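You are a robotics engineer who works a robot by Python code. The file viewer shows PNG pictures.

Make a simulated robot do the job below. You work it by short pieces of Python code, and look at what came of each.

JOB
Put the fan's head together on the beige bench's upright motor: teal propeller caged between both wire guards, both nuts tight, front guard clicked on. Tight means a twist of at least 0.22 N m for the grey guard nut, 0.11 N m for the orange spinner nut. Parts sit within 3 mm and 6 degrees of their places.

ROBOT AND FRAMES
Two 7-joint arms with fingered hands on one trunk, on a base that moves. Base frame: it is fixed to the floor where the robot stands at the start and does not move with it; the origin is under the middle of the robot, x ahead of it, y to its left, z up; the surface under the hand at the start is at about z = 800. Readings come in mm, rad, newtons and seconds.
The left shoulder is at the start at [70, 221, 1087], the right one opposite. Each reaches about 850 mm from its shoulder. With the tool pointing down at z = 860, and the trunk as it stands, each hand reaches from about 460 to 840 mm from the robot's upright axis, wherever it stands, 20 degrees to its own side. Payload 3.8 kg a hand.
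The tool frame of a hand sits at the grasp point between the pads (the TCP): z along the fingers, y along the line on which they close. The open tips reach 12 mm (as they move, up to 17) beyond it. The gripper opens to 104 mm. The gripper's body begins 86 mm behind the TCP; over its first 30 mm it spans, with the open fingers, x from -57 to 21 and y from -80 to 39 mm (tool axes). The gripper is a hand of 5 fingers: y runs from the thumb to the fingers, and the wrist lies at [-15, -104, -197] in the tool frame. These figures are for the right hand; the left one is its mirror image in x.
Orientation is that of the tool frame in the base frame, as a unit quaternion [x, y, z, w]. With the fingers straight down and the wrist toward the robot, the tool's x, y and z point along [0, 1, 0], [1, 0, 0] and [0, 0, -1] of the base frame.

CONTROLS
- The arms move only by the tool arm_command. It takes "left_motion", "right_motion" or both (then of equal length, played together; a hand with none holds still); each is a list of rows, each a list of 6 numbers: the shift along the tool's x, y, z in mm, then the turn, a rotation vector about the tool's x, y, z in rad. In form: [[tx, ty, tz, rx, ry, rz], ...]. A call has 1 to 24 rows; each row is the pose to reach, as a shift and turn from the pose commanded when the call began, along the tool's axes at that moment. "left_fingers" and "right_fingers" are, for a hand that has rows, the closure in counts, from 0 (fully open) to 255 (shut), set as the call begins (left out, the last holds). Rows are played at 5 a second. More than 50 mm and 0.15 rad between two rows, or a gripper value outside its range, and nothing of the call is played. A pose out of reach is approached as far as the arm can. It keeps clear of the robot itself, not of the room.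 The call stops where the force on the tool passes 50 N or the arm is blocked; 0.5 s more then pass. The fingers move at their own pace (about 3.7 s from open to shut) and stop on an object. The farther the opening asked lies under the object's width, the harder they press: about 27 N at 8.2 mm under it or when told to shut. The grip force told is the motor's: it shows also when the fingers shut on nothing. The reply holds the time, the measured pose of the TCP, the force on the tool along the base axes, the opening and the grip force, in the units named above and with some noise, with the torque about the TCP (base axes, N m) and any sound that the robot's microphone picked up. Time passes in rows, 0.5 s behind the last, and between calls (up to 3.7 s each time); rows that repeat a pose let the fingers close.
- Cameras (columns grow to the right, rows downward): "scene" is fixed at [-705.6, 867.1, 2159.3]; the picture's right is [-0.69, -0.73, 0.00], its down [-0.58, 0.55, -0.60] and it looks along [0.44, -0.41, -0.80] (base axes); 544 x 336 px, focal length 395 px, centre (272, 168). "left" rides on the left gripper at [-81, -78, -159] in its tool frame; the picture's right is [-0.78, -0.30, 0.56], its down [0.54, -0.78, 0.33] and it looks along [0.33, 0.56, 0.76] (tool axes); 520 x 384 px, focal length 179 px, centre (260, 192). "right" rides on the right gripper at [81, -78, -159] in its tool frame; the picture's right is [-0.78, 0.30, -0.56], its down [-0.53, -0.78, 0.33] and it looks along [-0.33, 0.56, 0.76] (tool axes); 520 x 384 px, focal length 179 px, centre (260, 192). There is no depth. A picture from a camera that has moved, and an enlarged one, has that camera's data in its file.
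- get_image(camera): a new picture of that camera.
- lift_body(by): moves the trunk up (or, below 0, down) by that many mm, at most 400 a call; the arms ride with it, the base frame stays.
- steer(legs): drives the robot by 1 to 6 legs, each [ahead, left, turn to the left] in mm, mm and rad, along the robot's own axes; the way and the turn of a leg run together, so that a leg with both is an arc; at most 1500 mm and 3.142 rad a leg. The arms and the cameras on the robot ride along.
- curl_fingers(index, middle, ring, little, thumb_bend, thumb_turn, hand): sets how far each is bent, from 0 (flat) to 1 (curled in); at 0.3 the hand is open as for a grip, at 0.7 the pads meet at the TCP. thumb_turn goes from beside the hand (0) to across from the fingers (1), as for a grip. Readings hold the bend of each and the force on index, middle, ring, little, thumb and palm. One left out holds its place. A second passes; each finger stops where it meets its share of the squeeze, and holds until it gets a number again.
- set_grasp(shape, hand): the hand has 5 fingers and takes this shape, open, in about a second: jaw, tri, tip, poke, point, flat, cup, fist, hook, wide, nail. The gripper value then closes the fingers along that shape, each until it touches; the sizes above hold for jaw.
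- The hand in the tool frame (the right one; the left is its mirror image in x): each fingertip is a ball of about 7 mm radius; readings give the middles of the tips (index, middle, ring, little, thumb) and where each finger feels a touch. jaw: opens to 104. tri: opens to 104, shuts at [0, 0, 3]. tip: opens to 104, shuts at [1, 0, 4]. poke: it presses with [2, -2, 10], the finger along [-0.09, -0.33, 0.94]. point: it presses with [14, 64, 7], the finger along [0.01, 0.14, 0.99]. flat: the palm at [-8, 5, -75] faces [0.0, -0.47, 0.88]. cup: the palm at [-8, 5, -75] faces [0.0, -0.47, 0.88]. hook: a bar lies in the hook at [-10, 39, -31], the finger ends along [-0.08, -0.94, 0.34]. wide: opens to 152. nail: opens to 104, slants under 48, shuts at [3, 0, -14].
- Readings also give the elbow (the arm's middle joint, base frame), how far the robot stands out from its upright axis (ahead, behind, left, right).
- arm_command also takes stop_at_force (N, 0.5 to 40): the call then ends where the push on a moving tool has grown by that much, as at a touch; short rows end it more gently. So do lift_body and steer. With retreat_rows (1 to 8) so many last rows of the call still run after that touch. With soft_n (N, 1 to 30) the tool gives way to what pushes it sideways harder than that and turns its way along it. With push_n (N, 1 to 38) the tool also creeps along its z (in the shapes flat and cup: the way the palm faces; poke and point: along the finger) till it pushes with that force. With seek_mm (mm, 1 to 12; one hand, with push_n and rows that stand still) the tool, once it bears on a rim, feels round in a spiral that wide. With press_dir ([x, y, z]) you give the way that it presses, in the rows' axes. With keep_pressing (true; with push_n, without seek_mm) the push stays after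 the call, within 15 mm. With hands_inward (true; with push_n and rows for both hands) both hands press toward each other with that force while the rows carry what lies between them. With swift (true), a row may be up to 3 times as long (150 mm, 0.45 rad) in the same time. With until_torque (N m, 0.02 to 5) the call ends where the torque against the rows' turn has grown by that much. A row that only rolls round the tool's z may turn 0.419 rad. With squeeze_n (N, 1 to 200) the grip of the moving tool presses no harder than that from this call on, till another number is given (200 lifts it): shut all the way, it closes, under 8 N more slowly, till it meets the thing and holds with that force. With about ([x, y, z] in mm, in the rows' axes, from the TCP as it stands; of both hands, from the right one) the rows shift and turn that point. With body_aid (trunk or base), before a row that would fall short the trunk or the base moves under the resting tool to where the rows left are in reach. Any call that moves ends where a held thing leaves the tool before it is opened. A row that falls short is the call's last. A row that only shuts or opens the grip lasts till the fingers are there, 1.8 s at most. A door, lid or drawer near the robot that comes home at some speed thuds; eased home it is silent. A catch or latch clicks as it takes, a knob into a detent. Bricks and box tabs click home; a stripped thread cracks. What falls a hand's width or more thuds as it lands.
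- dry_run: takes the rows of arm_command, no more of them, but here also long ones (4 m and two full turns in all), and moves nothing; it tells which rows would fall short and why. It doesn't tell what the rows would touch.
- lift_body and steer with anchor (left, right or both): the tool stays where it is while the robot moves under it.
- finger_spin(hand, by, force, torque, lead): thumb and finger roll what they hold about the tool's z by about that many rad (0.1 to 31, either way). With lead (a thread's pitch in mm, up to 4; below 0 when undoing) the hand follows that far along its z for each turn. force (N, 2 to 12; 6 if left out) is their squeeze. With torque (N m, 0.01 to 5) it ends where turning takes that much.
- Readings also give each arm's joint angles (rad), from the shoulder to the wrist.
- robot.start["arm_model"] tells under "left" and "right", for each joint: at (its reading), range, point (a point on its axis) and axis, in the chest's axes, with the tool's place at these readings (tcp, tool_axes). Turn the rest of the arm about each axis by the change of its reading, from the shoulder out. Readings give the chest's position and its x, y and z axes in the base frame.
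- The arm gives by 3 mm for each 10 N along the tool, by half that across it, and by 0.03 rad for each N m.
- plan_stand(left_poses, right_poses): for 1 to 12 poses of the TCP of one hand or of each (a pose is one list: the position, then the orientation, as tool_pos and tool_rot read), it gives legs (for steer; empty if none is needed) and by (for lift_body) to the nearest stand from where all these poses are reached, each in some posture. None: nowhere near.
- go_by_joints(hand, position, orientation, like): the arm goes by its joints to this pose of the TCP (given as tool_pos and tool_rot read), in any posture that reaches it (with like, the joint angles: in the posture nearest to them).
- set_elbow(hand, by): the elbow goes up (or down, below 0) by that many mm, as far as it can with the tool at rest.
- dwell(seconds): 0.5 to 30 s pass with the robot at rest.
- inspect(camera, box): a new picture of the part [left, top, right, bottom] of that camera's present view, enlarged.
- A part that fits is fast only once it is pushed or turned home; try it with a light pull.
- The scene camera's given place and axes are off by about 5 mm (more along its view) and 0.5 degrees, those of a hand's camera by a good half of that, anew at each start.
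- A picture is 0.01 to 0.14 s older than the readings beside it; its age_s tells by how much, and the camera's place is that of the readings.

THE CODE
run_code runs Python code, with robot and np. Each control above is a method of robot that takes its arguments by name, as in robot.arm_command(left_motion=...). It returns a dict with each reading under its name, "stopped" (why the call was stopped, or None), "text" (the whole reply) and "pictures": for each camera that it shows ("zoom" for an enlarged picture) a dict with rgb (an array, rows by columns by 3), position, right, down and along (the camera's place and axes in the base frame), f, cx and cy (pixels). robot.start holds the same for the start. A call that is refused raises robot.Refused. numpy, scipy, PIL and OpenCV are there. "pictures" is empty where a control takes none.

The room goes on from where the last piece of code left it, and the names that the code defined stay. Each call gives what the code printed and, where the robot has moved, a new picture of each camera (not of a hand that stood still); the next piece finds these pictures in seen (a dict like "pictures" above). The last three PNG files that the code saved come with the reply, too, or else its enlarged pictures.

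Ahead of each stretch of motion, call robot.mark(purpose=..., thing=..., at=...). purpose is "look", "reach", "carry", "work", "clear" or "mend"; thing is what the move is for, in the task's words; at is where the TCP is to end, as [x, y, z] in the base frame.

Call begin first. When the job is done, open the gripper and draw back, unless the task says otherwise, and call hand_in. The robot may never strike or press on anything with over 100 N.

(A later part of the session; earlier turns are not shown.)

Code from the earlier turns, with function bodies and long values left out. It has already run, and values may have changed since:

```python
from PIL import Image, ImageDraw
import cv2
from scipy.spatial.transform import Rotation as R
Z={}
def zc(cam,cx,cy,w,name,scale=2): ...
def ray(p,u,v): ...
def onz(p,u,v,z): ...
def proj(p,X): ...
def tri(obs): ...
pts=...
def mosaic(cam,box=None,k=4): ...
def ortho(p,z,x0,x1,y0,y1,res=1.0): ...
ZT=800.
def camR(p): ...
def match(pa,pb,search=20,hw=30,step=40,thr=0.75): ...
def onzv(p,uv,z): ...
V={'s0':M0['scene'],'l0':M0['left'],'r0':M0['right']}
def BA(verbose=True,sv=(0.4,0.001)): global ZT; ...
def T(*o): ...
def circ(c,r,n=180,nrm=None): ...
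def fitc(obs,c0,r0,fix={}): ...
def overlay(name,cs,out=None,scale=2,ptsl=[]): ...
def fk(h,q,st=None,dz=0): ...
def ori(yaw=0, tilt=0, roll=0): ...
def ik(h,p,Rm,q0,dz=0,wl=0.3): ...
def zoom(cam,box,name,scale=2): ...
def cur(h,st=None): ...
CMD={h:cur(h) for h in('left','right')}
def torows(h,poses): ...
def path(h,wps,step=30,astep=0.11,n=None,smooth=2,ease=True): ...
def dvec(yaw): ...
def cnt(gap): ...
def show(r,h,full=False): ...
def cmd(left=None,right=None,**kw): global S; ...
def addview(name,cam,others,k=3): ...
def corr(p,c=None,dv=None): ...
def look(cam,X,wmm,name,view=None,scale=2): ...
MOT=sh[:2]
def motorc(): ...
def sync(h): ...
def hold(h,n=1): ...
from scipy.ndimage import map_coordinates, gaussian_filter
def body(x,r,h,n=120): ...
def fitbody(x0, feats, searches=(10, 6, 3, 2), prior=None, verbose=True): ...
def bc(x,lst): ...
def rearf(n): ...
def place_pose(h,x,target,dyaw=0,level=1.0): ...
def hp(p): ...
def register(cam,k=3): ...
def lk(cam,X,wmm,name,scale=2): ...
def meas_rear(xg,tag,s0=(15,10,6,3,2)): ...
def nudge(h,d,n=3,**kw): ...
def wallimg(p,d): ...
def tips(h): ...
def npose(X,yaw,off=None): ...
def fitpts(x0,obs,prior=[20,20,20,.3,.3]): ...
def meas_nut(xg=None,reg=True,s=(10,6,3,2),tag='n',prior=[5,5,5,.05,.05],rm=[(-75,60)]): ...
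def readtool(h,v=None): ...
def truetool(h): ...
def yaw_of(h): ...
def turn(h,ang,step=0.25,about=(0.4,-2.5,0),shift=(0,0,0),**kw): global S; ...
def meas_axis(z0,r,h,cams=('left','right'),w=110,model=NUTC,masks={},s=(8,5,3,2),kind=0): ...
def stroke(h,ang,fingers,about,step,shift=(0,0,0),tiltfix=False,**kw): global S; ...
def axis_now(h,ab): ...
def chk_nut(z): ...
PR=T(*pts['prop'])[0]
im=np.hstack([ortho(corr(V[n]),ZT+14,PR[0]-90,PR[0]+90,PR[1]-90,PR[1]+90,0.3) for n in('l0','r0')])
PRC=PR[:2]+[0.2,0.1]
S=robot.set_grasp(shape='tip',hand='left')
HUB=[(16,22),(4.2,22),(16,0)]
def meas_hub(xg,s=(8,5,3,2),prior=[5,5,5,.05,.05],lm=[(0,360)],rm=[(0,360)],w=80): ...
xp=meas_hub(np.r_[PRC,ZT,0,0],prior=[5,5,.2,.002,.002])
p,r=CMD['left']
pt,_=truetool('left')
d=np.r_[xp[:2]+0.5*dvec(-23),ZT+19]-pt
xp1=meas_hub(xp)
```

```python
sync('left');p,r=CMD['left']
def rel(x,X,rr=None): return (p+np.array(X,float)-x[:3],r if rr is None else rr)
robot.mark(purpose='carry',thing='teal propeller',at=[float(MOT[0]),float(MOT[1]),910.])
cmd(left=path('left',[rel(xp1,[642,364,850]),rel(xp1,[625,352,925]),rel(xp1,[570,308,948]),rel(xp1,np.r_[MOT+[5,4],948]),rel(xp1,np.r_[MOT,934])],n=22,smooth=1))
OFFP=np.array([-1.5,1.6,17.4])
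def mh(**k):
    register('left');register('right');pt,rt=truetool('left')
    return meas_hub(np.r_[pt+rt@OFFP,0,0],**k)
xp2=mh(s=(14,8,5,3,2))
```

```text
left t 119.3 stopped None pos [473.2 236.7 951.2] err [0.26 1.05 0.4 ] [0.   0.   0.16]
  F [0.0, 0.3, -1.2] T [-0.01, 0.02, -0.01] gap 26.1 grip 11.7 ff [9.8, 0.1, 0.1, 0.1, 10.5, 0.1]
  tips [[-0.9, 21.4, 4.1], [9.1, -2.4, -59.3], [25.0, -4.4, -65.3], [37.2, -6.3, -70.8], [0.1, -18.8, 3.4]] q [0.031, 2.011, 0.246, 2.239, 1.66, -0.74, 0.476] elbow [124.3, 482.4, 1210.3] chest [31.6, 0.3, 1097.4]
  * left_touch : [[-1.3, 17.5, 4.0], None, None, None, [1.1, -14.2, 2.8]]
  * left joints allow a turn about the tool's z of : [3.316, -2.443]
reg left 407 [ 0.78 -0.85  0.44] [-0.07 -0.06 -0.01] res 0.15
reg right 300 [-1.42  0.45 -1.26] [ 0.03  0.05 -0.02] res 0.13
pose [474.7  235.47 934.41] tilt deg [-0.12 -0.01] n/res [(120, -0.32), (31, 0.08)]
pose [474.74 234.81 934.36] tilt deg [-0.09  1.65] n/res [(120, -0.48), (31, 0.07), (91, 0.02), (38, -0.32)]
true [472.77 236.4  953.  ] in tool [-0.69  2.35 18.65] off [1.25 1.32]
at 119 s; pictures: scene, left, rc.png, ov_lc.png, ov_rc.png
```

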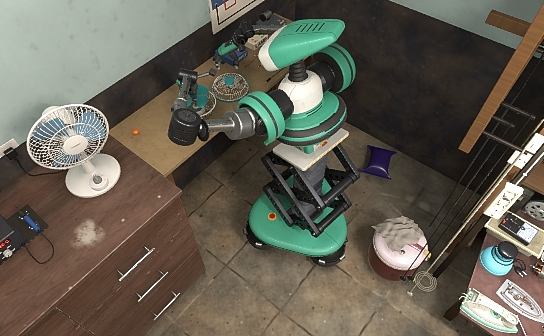

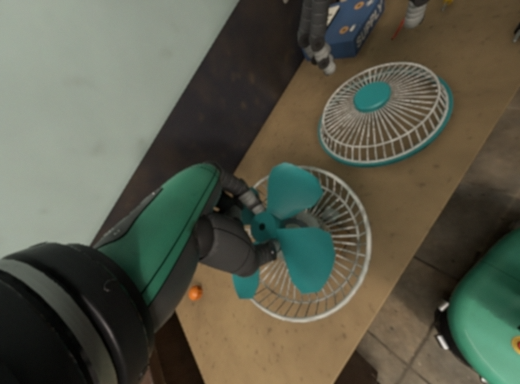

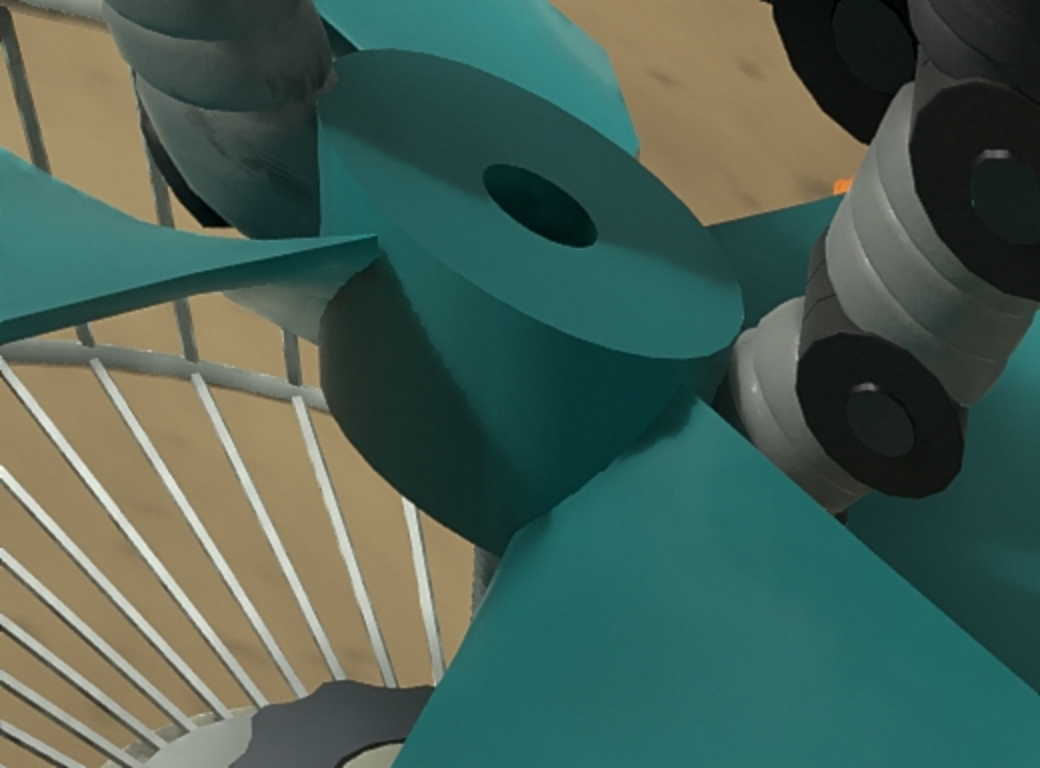

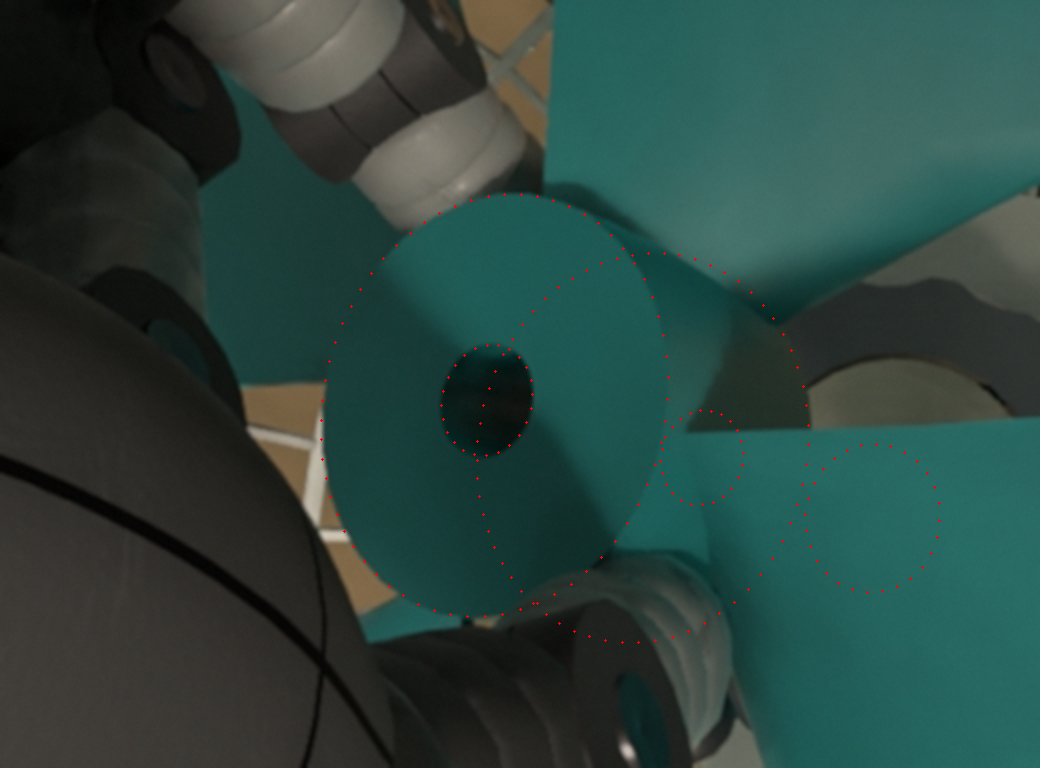

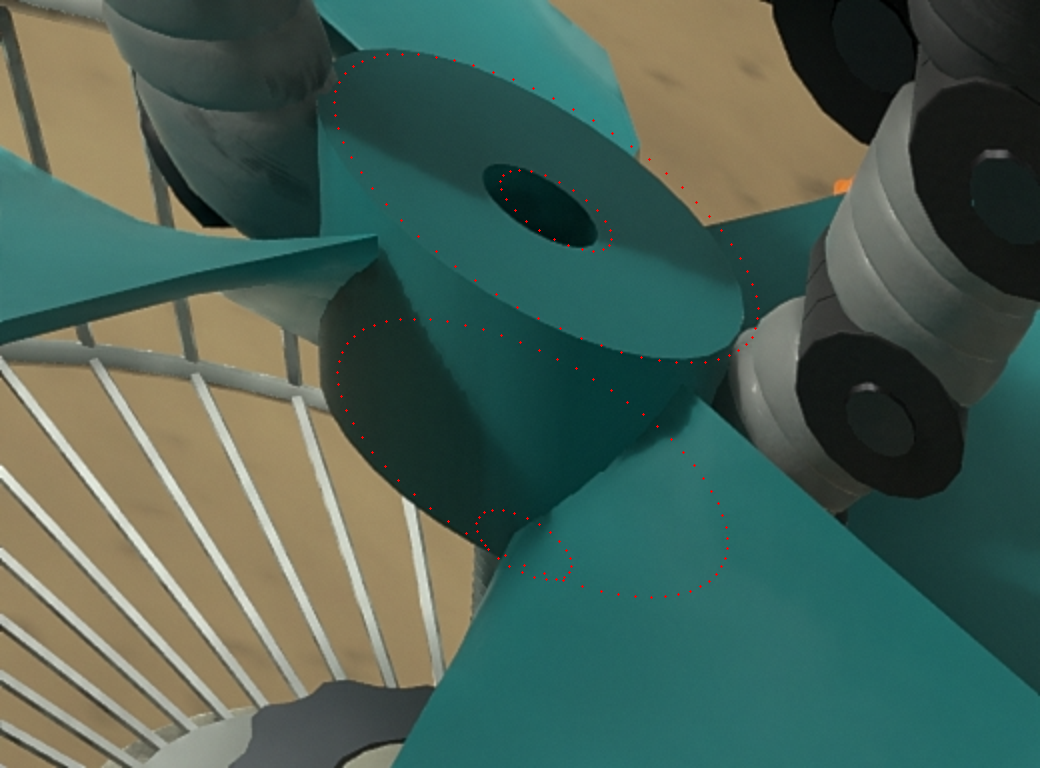

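```python
for c in('left','right'): print(c,[robot.get_image(camera=c)['pictures'][c]['age_s'] for _ in range(3)])
xp2=mh(s=(14,8,5,3,2))
fitbody(xp2+[-1.2,0,0,0,0],[('rc',4.2,22,1),('rc',16,22,0),('rc',16,0,0,[(170,260)])],searches=(5,3,2),prior=[5,5,.3,.05,.05])
xp2=fitbody(xp2+[-.6,0,0,0,0],[('lc',4.2,22,1),('lc',16,22,0),('rc',4.2,22,1),('rc',16,22,0),('rc',16,0,0,[(170,260)])],searches=(8,6,5,3,2),prior=[5,5,5,.05,.05])
for n in('lc','rc'): overlay(n,bc(xp2,HUB)+motorc()[1:])
lk('left',np.r_[MOT,900],300,'lr');lk('right',np.r_[MOT,900],330,'rr')
for n in('lr','rr'): fitbody(np.r_[MOT,871.3,0,0],[(n,90,36,'ridge')],searches=(4,3,2),prior=[5,5,.02,.0002,.0002])
for n in('lc','rc'): overlay(n,bc(xp2,HUB)+motorc()[1:])
```

```text
left [0.121, 0.121, 0.121]
right [0.091, 0.091, 0.091]
reg left 413 [ 0.7  -0.75  0.38] [-0.08 -0.07 -0.02] res 0.15
reg right 299 [-1.44  0.43 -1.29] [ 0.04  0.05 -0.01] res 0.14
pose [474.68 235.57 934.33] tilt deg [-0.12 -0.02] n/res [(120, -0.28), (32, 0.01)]
pose [474.7  234.89 934.28] tilt deg [-0.04  1.6 ] n/res [(120, -0.49), (32, 0.13), (92, 0.03), (39, -0.38)]
true [472.73 236.46 952.95] in tool [-0.67  2.35 18.68] off [1.21 1.4 ]
pose [473.18 234.44 934.36] tilt deg [0.58 2.06] n/res [(120, -0.27), (82, 0.03), (26, 0.03)]
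pose [474.68 234.87 934.28] tilt deg [0.02 1.65] n/res [(120, -0.48), (92, 0.01), (34, -0.05), (41, -0.26), (4, -0.08)]
pose [473.47 233.32 871.3 ] tilt deg [-0.  0.] n/res [(67, -0.21)]
pose [473.24 234.09 871.31] tilt deg [ 0. -0.] n/res [(78, -0.26)]
at 119 s; pictures: rr.png, ov_lc.png, ov_rc.png
```

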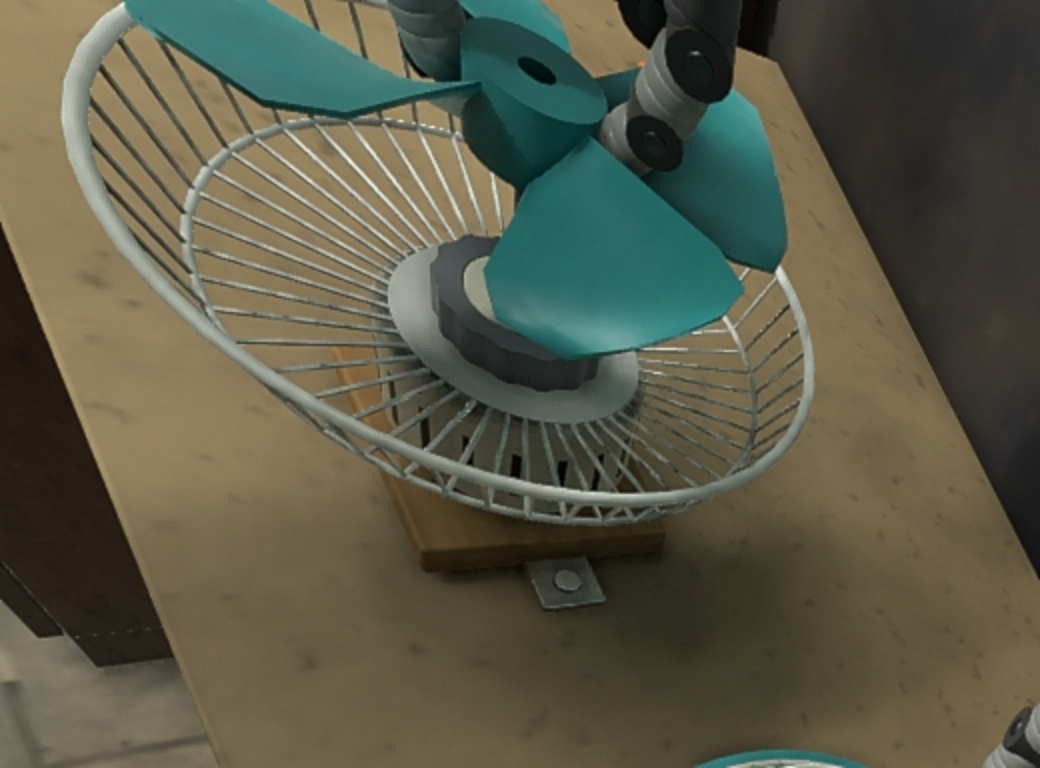

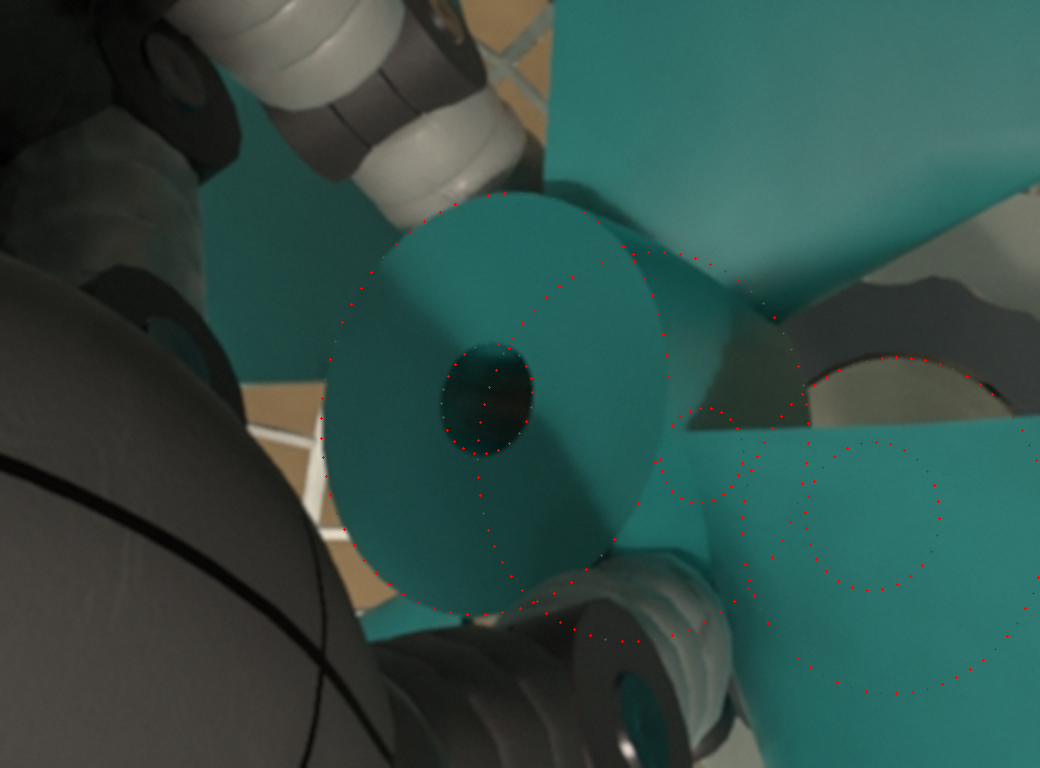

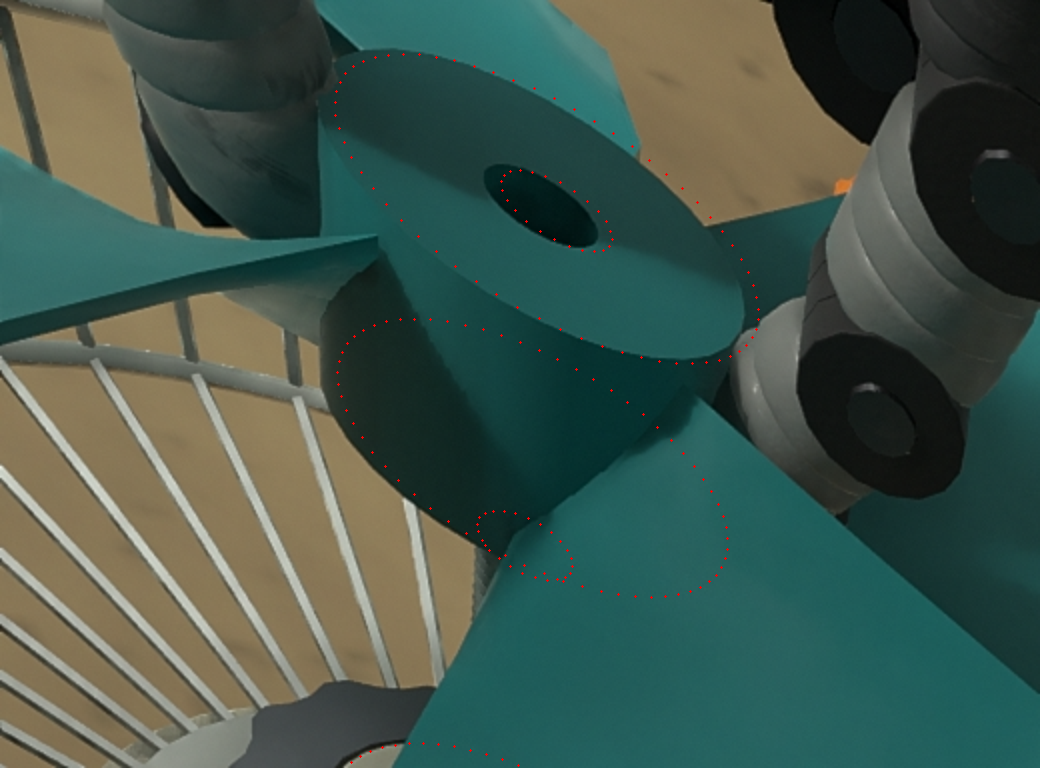

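```python
X,e=T(('lc',487,399),('rc',541,205));print(X,e)
def meas_hub(xg,w=80,s=(14,8,5,3,2)):
    lk('left',xg[:3]+[0,0,18],w,'lc');lk('right',xg[:3]+[0,0,14],w+15,'rc');ob=[]
    for n in('lc','rc'):
        x=fitbody(xg,[(n,4.12,22,1),(n,15.95,22,0)],searches=s,prior=[5,5,.3,.002,.002],verbose=False)
        ob.append((corr(Z[n]),*proj(corr(Z[n]),body(x,0,22,1)[0])))
    X,e=tri(ob);print('top',X,np.round(e,2))
    x=fitbody(np.r_[X-[0,0,22],0,0],[('lc',4.12,22,1),('rc',4.12,22,1),('lc',15.95,22,0),('rc',15.95,22,0),('rc',15.95,0,0,[(170,260)])],searches=(5,3,2),prior=[5,5,5,.05,.05])
    for n in('lc','rc'): overlay(n,bc(x,HUB)+motorc()[2:])
    p,r=truetool('left');print('true',p,'in tool',r.T@(x[:3]-p),'off',x[:2]-MOT)
    return x
xp2=meas_hub(np.r_[X-[0,0,22],0,0])
```

```text
[473.74 235.22 956.77] [0.5 0.5]
top [473.81 235.35 956.64] [0.52 0.52]
pose [474.92 235.07 934.39] tilt deg [-1.3   1.27] n/res [(120, -0.77), (34, -0.03), (90, 0.17), (42, -0.05), (3, -0.42)]
true [472.73 236.46 952.95] in tool [-0.43  2.48 18.57] off [1.43 1.57]
at 119 s; pictures: rc.png, ov_lc.png, ov_rc.png
```

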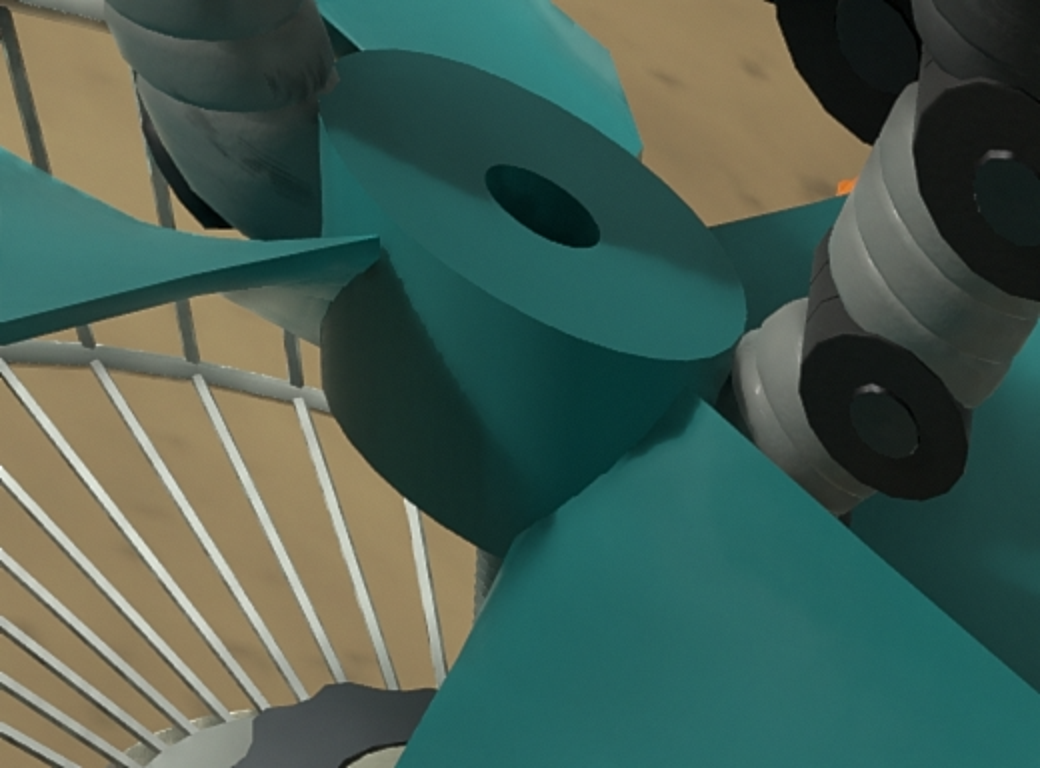

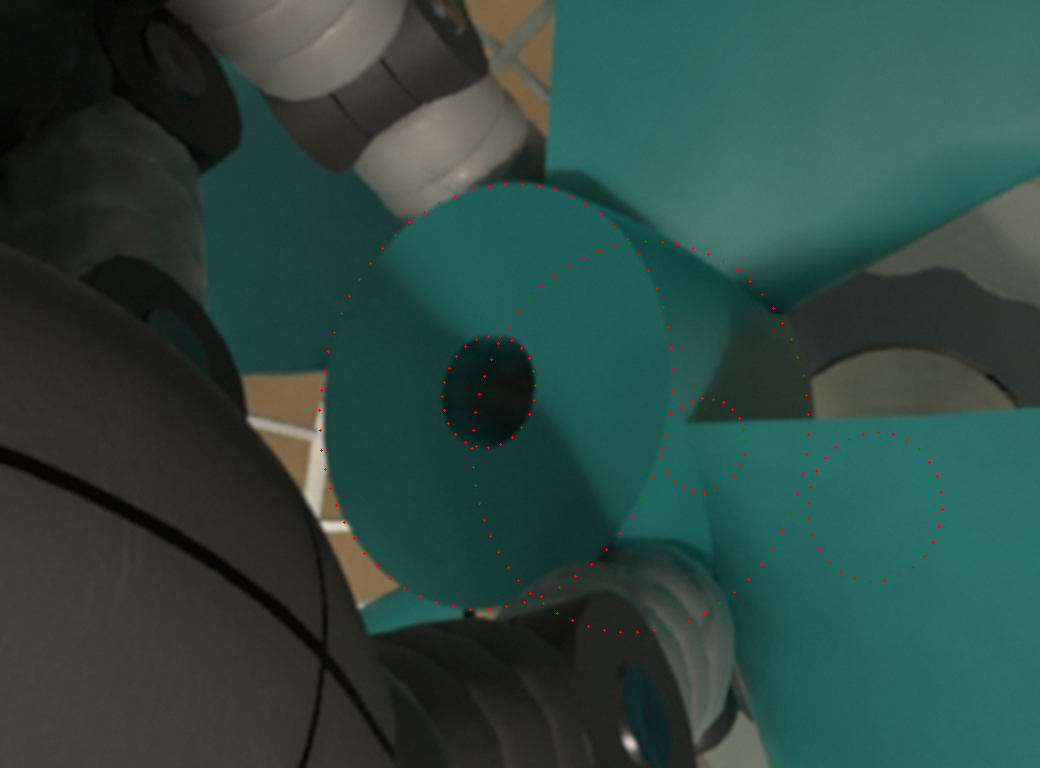

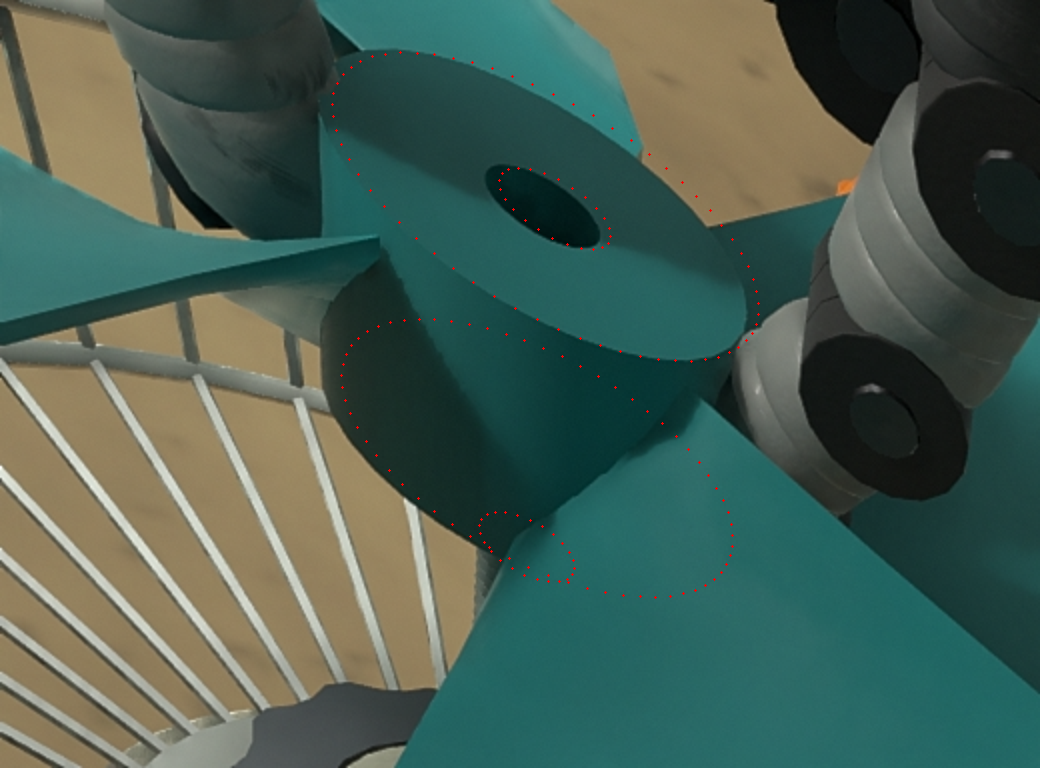

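```python
sync('left');p,r=CMD['left']
r2=R.from_rotvec([np.radians(1.0),0,0]).as_matrix()@r
ds=[2,4,5.5,7,8,9,10,11.5,13,15,17.5,20]
cmd(left=[(p+np.array([-0.2,-1.3,0])*min(1,d/4)+[0,0,-d],r2) for d in ds],stop_at_force=3.5)
register('left');register('right');pt,rt=truetool('left')
xp3=meas_hub(np.r_[pt+rt@OFFP,0,0])
```

```text
left t 122.2 stopped None pos [472.8 236.5 931. ] err [-0.2  1.1 -0.2] [-0.24  0.1  -0.41]
  F [0.2, 0.3, 0.7] T [0.02, -0.02, 0.01] gap 25.8 grip 11.7 ff [10.6, 0.1, 0.0, 0.0, 11.4, 0.1]
  tips [[-0.9, 21.4, 4.1], [9.1, -2.4, -59.3], [25.0, -4.4, -65.3], [37.2, -6.3, -70.8], [-0.3, -18.1, 2.7]] q [-0.017, 2.03, 0.232, 2.253, 1.585, -0.696, 0.531] elbow [128.6, 482.5, 1213.6] chest [31.6, 0.3, 1097.4]
  * left_touch : [[-1.4, 17.3, 4.6], None, None, None, [0.1, -13.8, 4.5]]
  * left joints allow a turn about the tool's z of : [3.316, -2.443]
reg left 392 [ 0.12 -0.76  0.62] [-0.12 -0.06  0.05] res 0.16
reg right 304 [-1.29  0.4  -1.62] [ 0.03  0.07 -0.01] res 0.13
top [473.03 233.3  936.01] [0.09 0.09]
pose [472.87 233.18 913.94] tilt deg [0.61 0.42] n/res [(118, -0.77), (115, -0.52), (97, 0.0), (88, 0.21), (18, -0.27)]
true [471.73 235.18 931.5 ] in tool [-1.57  1.88 17.54] off [-0.62 -0.32]
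at 122 s; pictures: scene, left, rc.png, ov_lc.png, ov_rc.png
```

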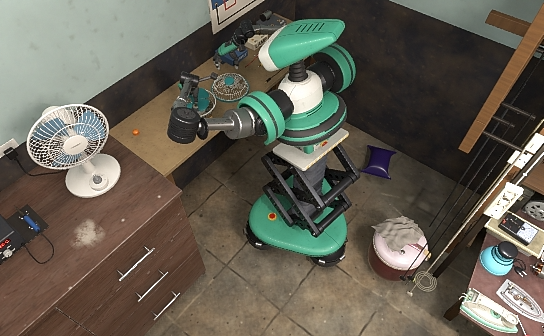

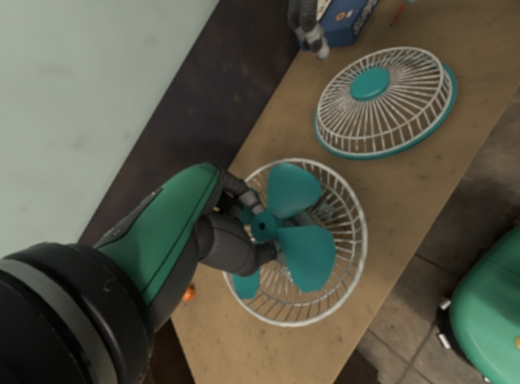

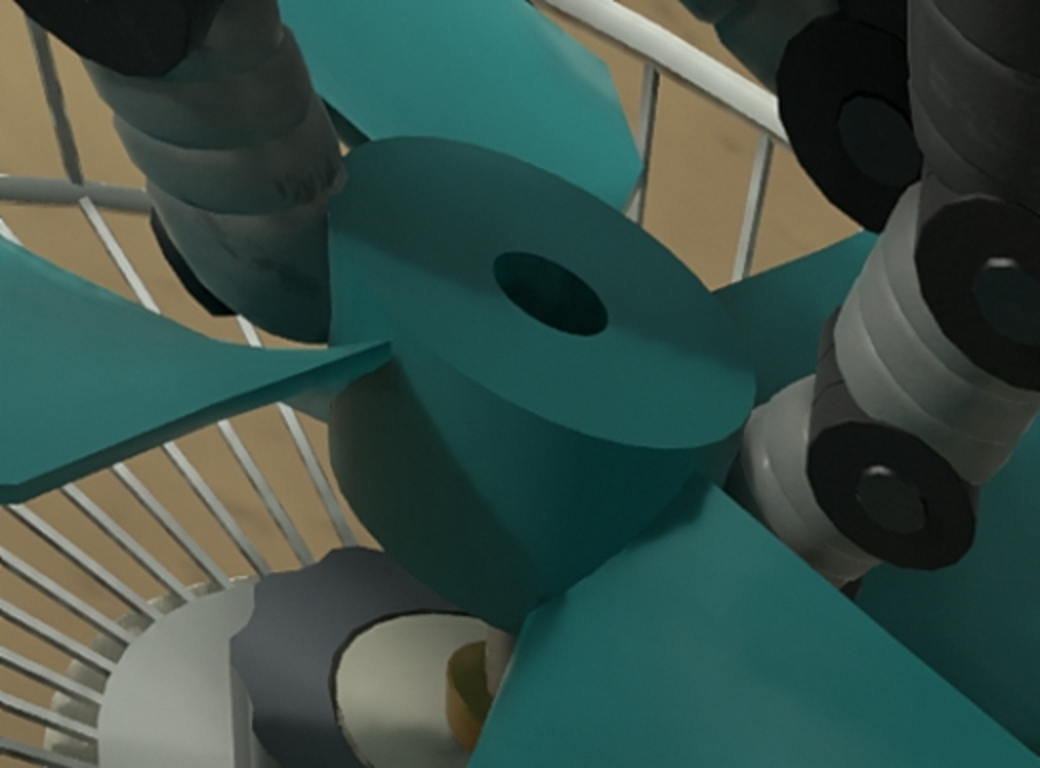

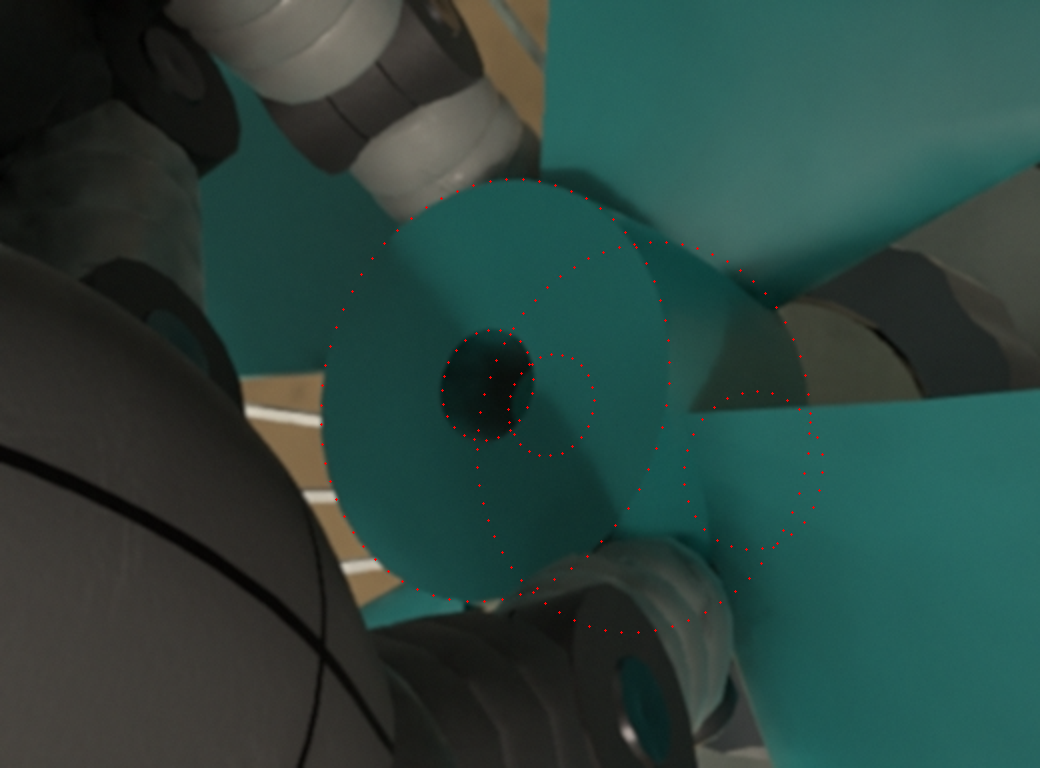

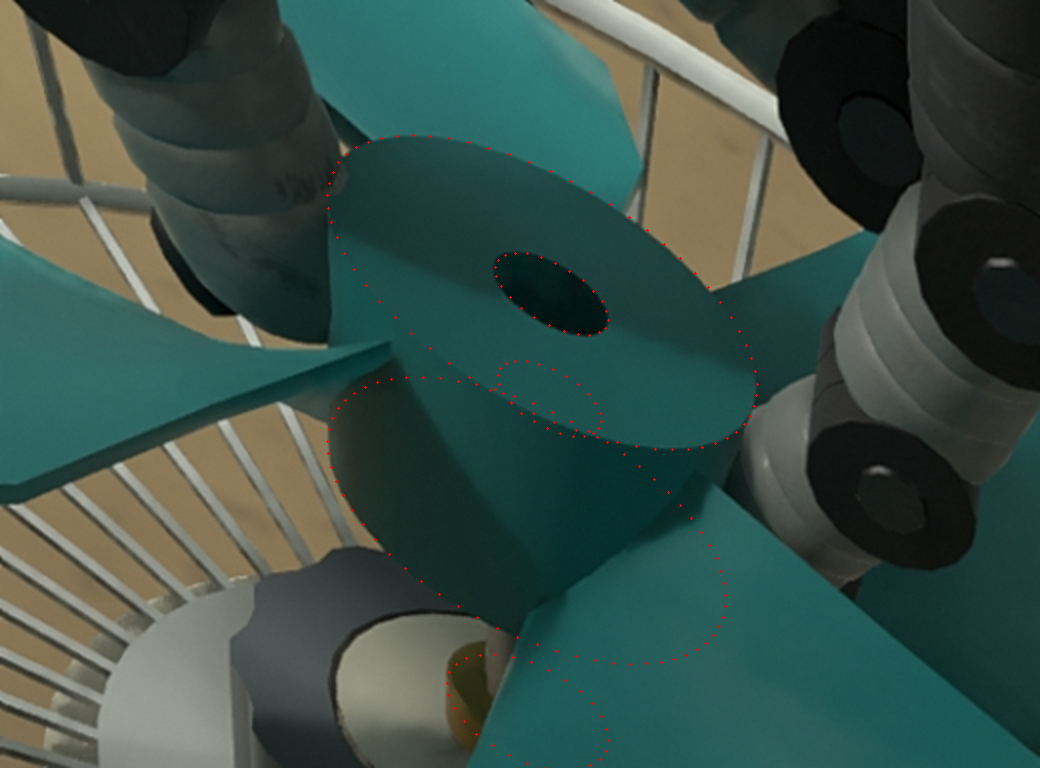

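```python
sync('left');p,r=CMD['left']
ds=[3,6,9,12,15,17,19,20,21,22,23,24]
cmd(left=[(p+np.array([0.3,0.2,0])*min(1,d/6)+[0,0,-d],r) for d in ds],stop_at_force=4)
register('left');register('right');pt,rt=truetool('left')
xg=np.r_[MOT,(pt+rt@OFFP)[2],0,0]
lk('left',xg[:3]+[0,0,18],80,'lc');lk('right',xg[:3]+[0,0,14],95,'rc')
xp4=fitbody(xg,[('lc',15.95,22,0),('rc',15.95,22,0)],searches=(8,5,3,2),prior=[1,1,5,.05,.05])
for n in('lc','rc'): overlay(n,bc(xp4,HUB))
lk('right',np.r_[MOT,919],32,'thread')
```

```text
left t 125.0 stopped stopped in row 12 (left hand): the force on the tool changed by as much as was asked; the commanded pose now lies on the row's line, as far along as the tool got pos [473.9 234.6 910.9] err [ 0.8 -2.1  3.9] [ 0.06 -0.1  -0.  ]
  F [-1.7, 0.6, 2.4] T [0.0, -0.05, 0.01] gap 26.4 grip 12.4 ff [10.4, 0.0, 0.1, 0.0, 12.9, 0.0]
  tips [[-0.9, 21.4, 4.1], [9.1, -2.4, -59.3], [25.0, -4.4, -65.3], [37.2, -6.3, -70.8], [-1.2, -17.7, 3.4]] q [-0.07, 2.037, 0.22, 2.258, 1.508, -0.648, 0.581] elbow [136.0, 480.8, 1211.7] chest [31.3, 0.3, 1097.4]
  * left_touch : [[-1.0, 16.9, 4.0], None, None, None, [0.0, -14.1, 4.0]]
  * left joints allow a turn about the tool's z of : [3.491, -2.443]
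  * stopped in row 12 (left hand) : the force on the tool changed by as much as was asked; the commanded pose now lies on the row's line, as far along as the tool got
reg left 361 [-1.14  0.17  0.65] [ 0.01 -0.07 -0.03] res 0.16
reg right 324 [-1.22  0.42 -1.5 ] [ 0.04  0.08 -0.  ] res 0.13
pose [473.57 232.9  894.25] tilt deg [0.19 0.01] n/res [(77, -0.01), (75, -0.01)]
at 125 s; pictures: scene, left, ov_lc.png, ov_rc.png, thread.png
```

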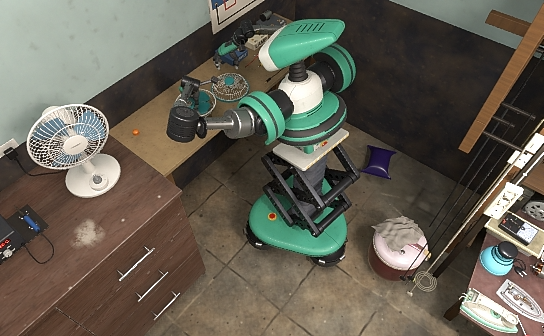

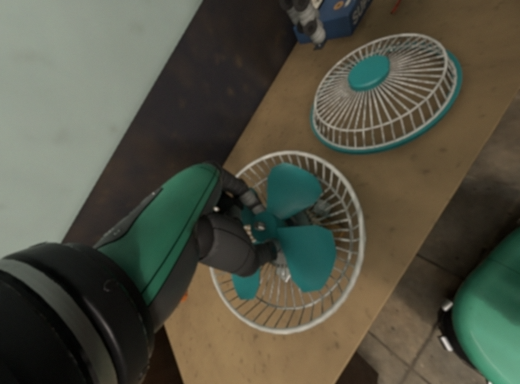

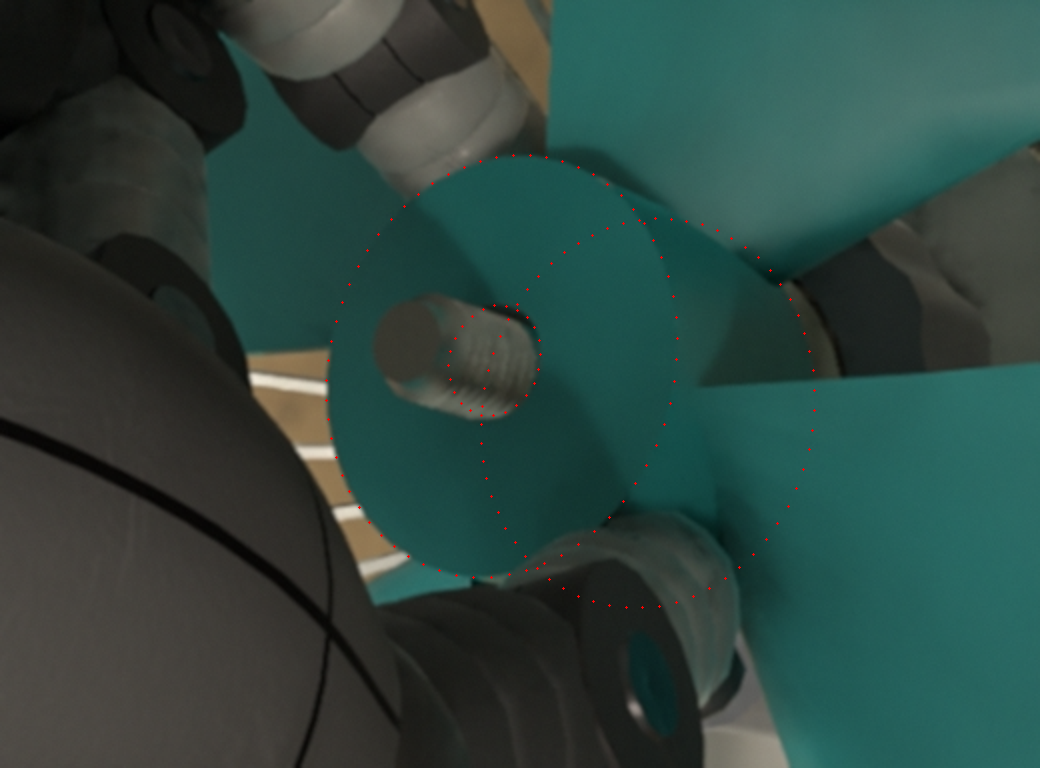

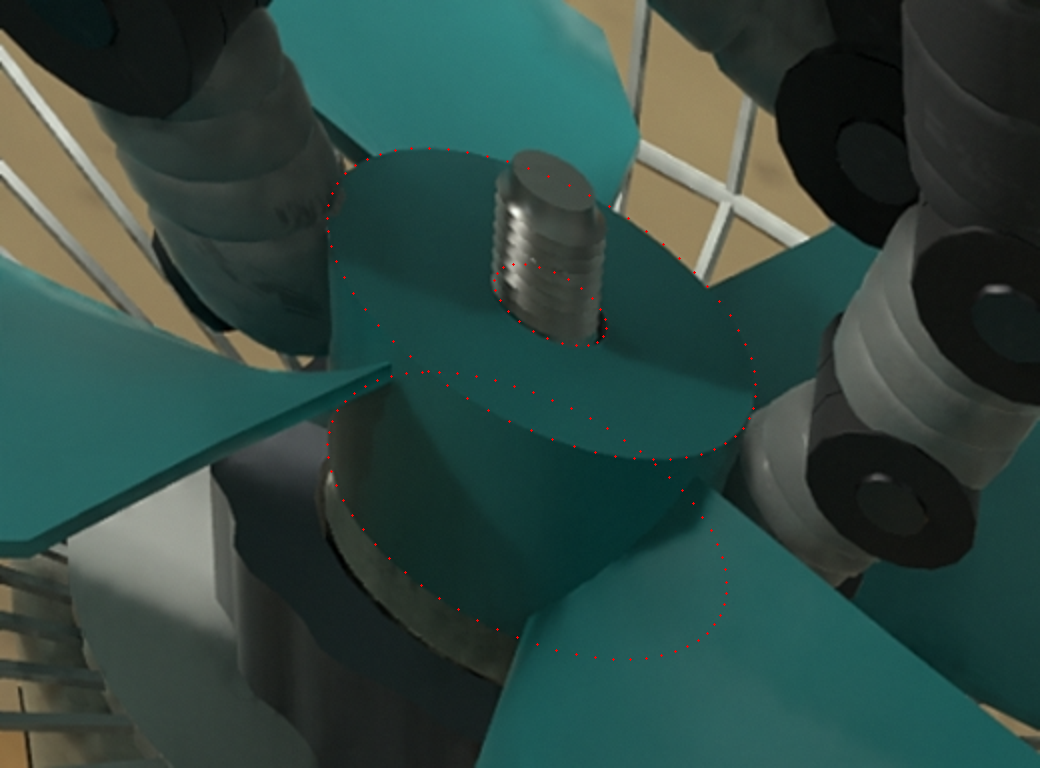

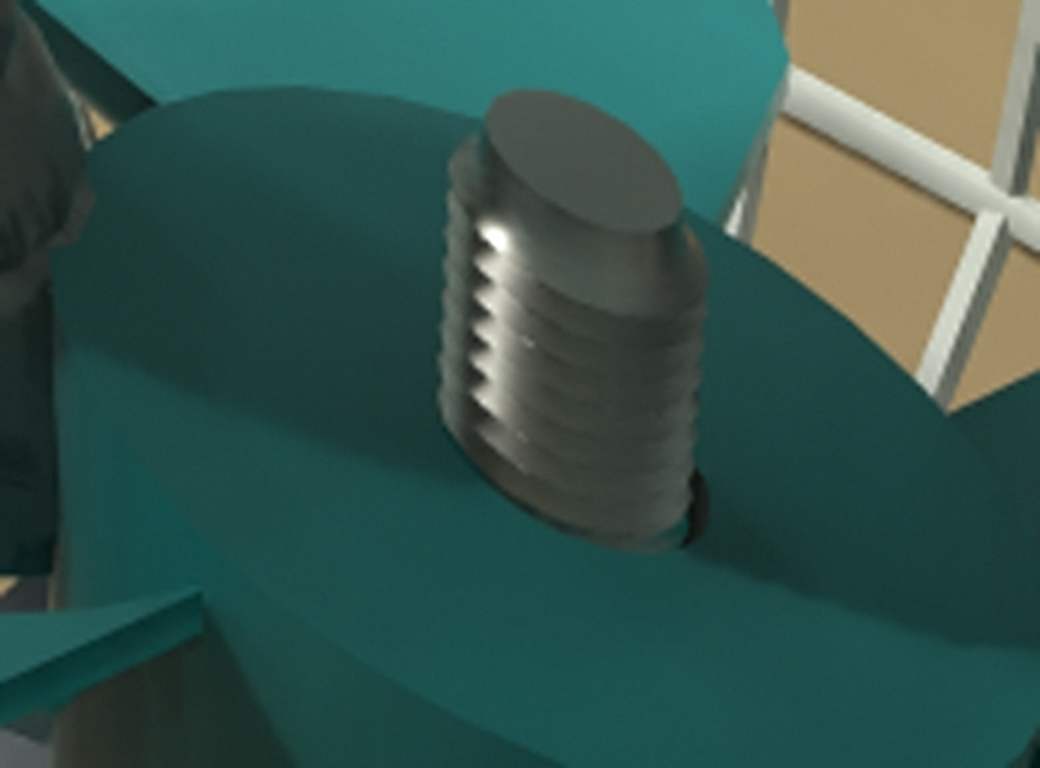

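```python
def unwrap(n,r,z0,z1,span=80):
    p=corr(Z[n]);d=np.array(p['position'])[:2]-MOT;a0=np.arctan2(d[1],d[0])
    a=a0+np.radians(np.linspace(-span,span,300));z=np.linspace(z1,z0,600)
    A,Zg=np.meshgrid(a,z);X=np.stack([MOT[0]+r*np.cos(A),MOT[1]+r*np.sin(A),Zg],-1);uv=proj(p,X)-0.5
    im=cv2.remap(p['rgb'],uv[...,0].astype(np.float32),uv[...,1].astype(np.float32),cv2.INTER_CUBIC)
    g=np.log(im.mean(2)+5.);h=gaussian_filter(g,2)-gaussian_filter(g,(25,2));h/=np.sqrt(gaussian_filter(h**2,(60,8)))+1e-3
    return np.vstack([im[::2],np.repeat(np.clip(128+60*h,0,255).astype(np.uint8)[...,None],3,2)])
Image.fromarray(np.hstack([unwrap(n,3.9,912,927) for n in('r1_motor','r2_pinch','r4_c','thread')])).save('unw.png')
overlay('r4_c',[np.r_[MOT,894.2,7],np.r_[MOT,894.2,4]])
SPN=fitc([('l_spin',[(530,513),(580,500),(636,448),(651,385)]),('s_prop',[(305,604),(372,555),(350,590),(275,598)])],[598,496,801],14,{2:ZT});print(SPN)
SPN=SPN[0][:2];sync('left');p,r=CMD['left']
for y in(0,15,30):
    ps=[(p+[0,0,45],r),(np.r_[SPN,930],ori(y)),(np.r_[SPN,814],ori(y)),(np.r_[SPN,950],ori(y)),(np.r_[MOT,950],ori(-23)),(np.r_[MOT,930],ori(-23))]
    print(y,robot.dry_run(left_motion=torows('left',ps))['text'].split('\n')[0])
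    q,e,m=ik('left',*ps[2],np.array(S['left_joint angles']));print(fk('left',q)[2][3:].round(0).tolist())
```

```text
(array([600.64, 496.02, 801.24,  14.15]), 0.18)
0 every row is in reach
[[206.0, 471.0, 1161.0], [303.0, 502.0, 1122.0], [496.0, 511.0, 1011.0], [529.0, 511.0, 967.0]]
15 every row is in reach
[[204.0, 472.0, 1164.0], [303.0, 493.0, 1123.0], [496.0, 483.0, 1011.0], [528.0, 492.0, 967.0]]
30 every row is in reach
[[212.0, 467.0, 1165.0], [311.0, 481.0, 1123.0], [503.0, 457.0, 1011.0], [531.0, 473.0, 967.0]]
at 125 s; pictures: scene, unw.png, ov_r4_c.png
```

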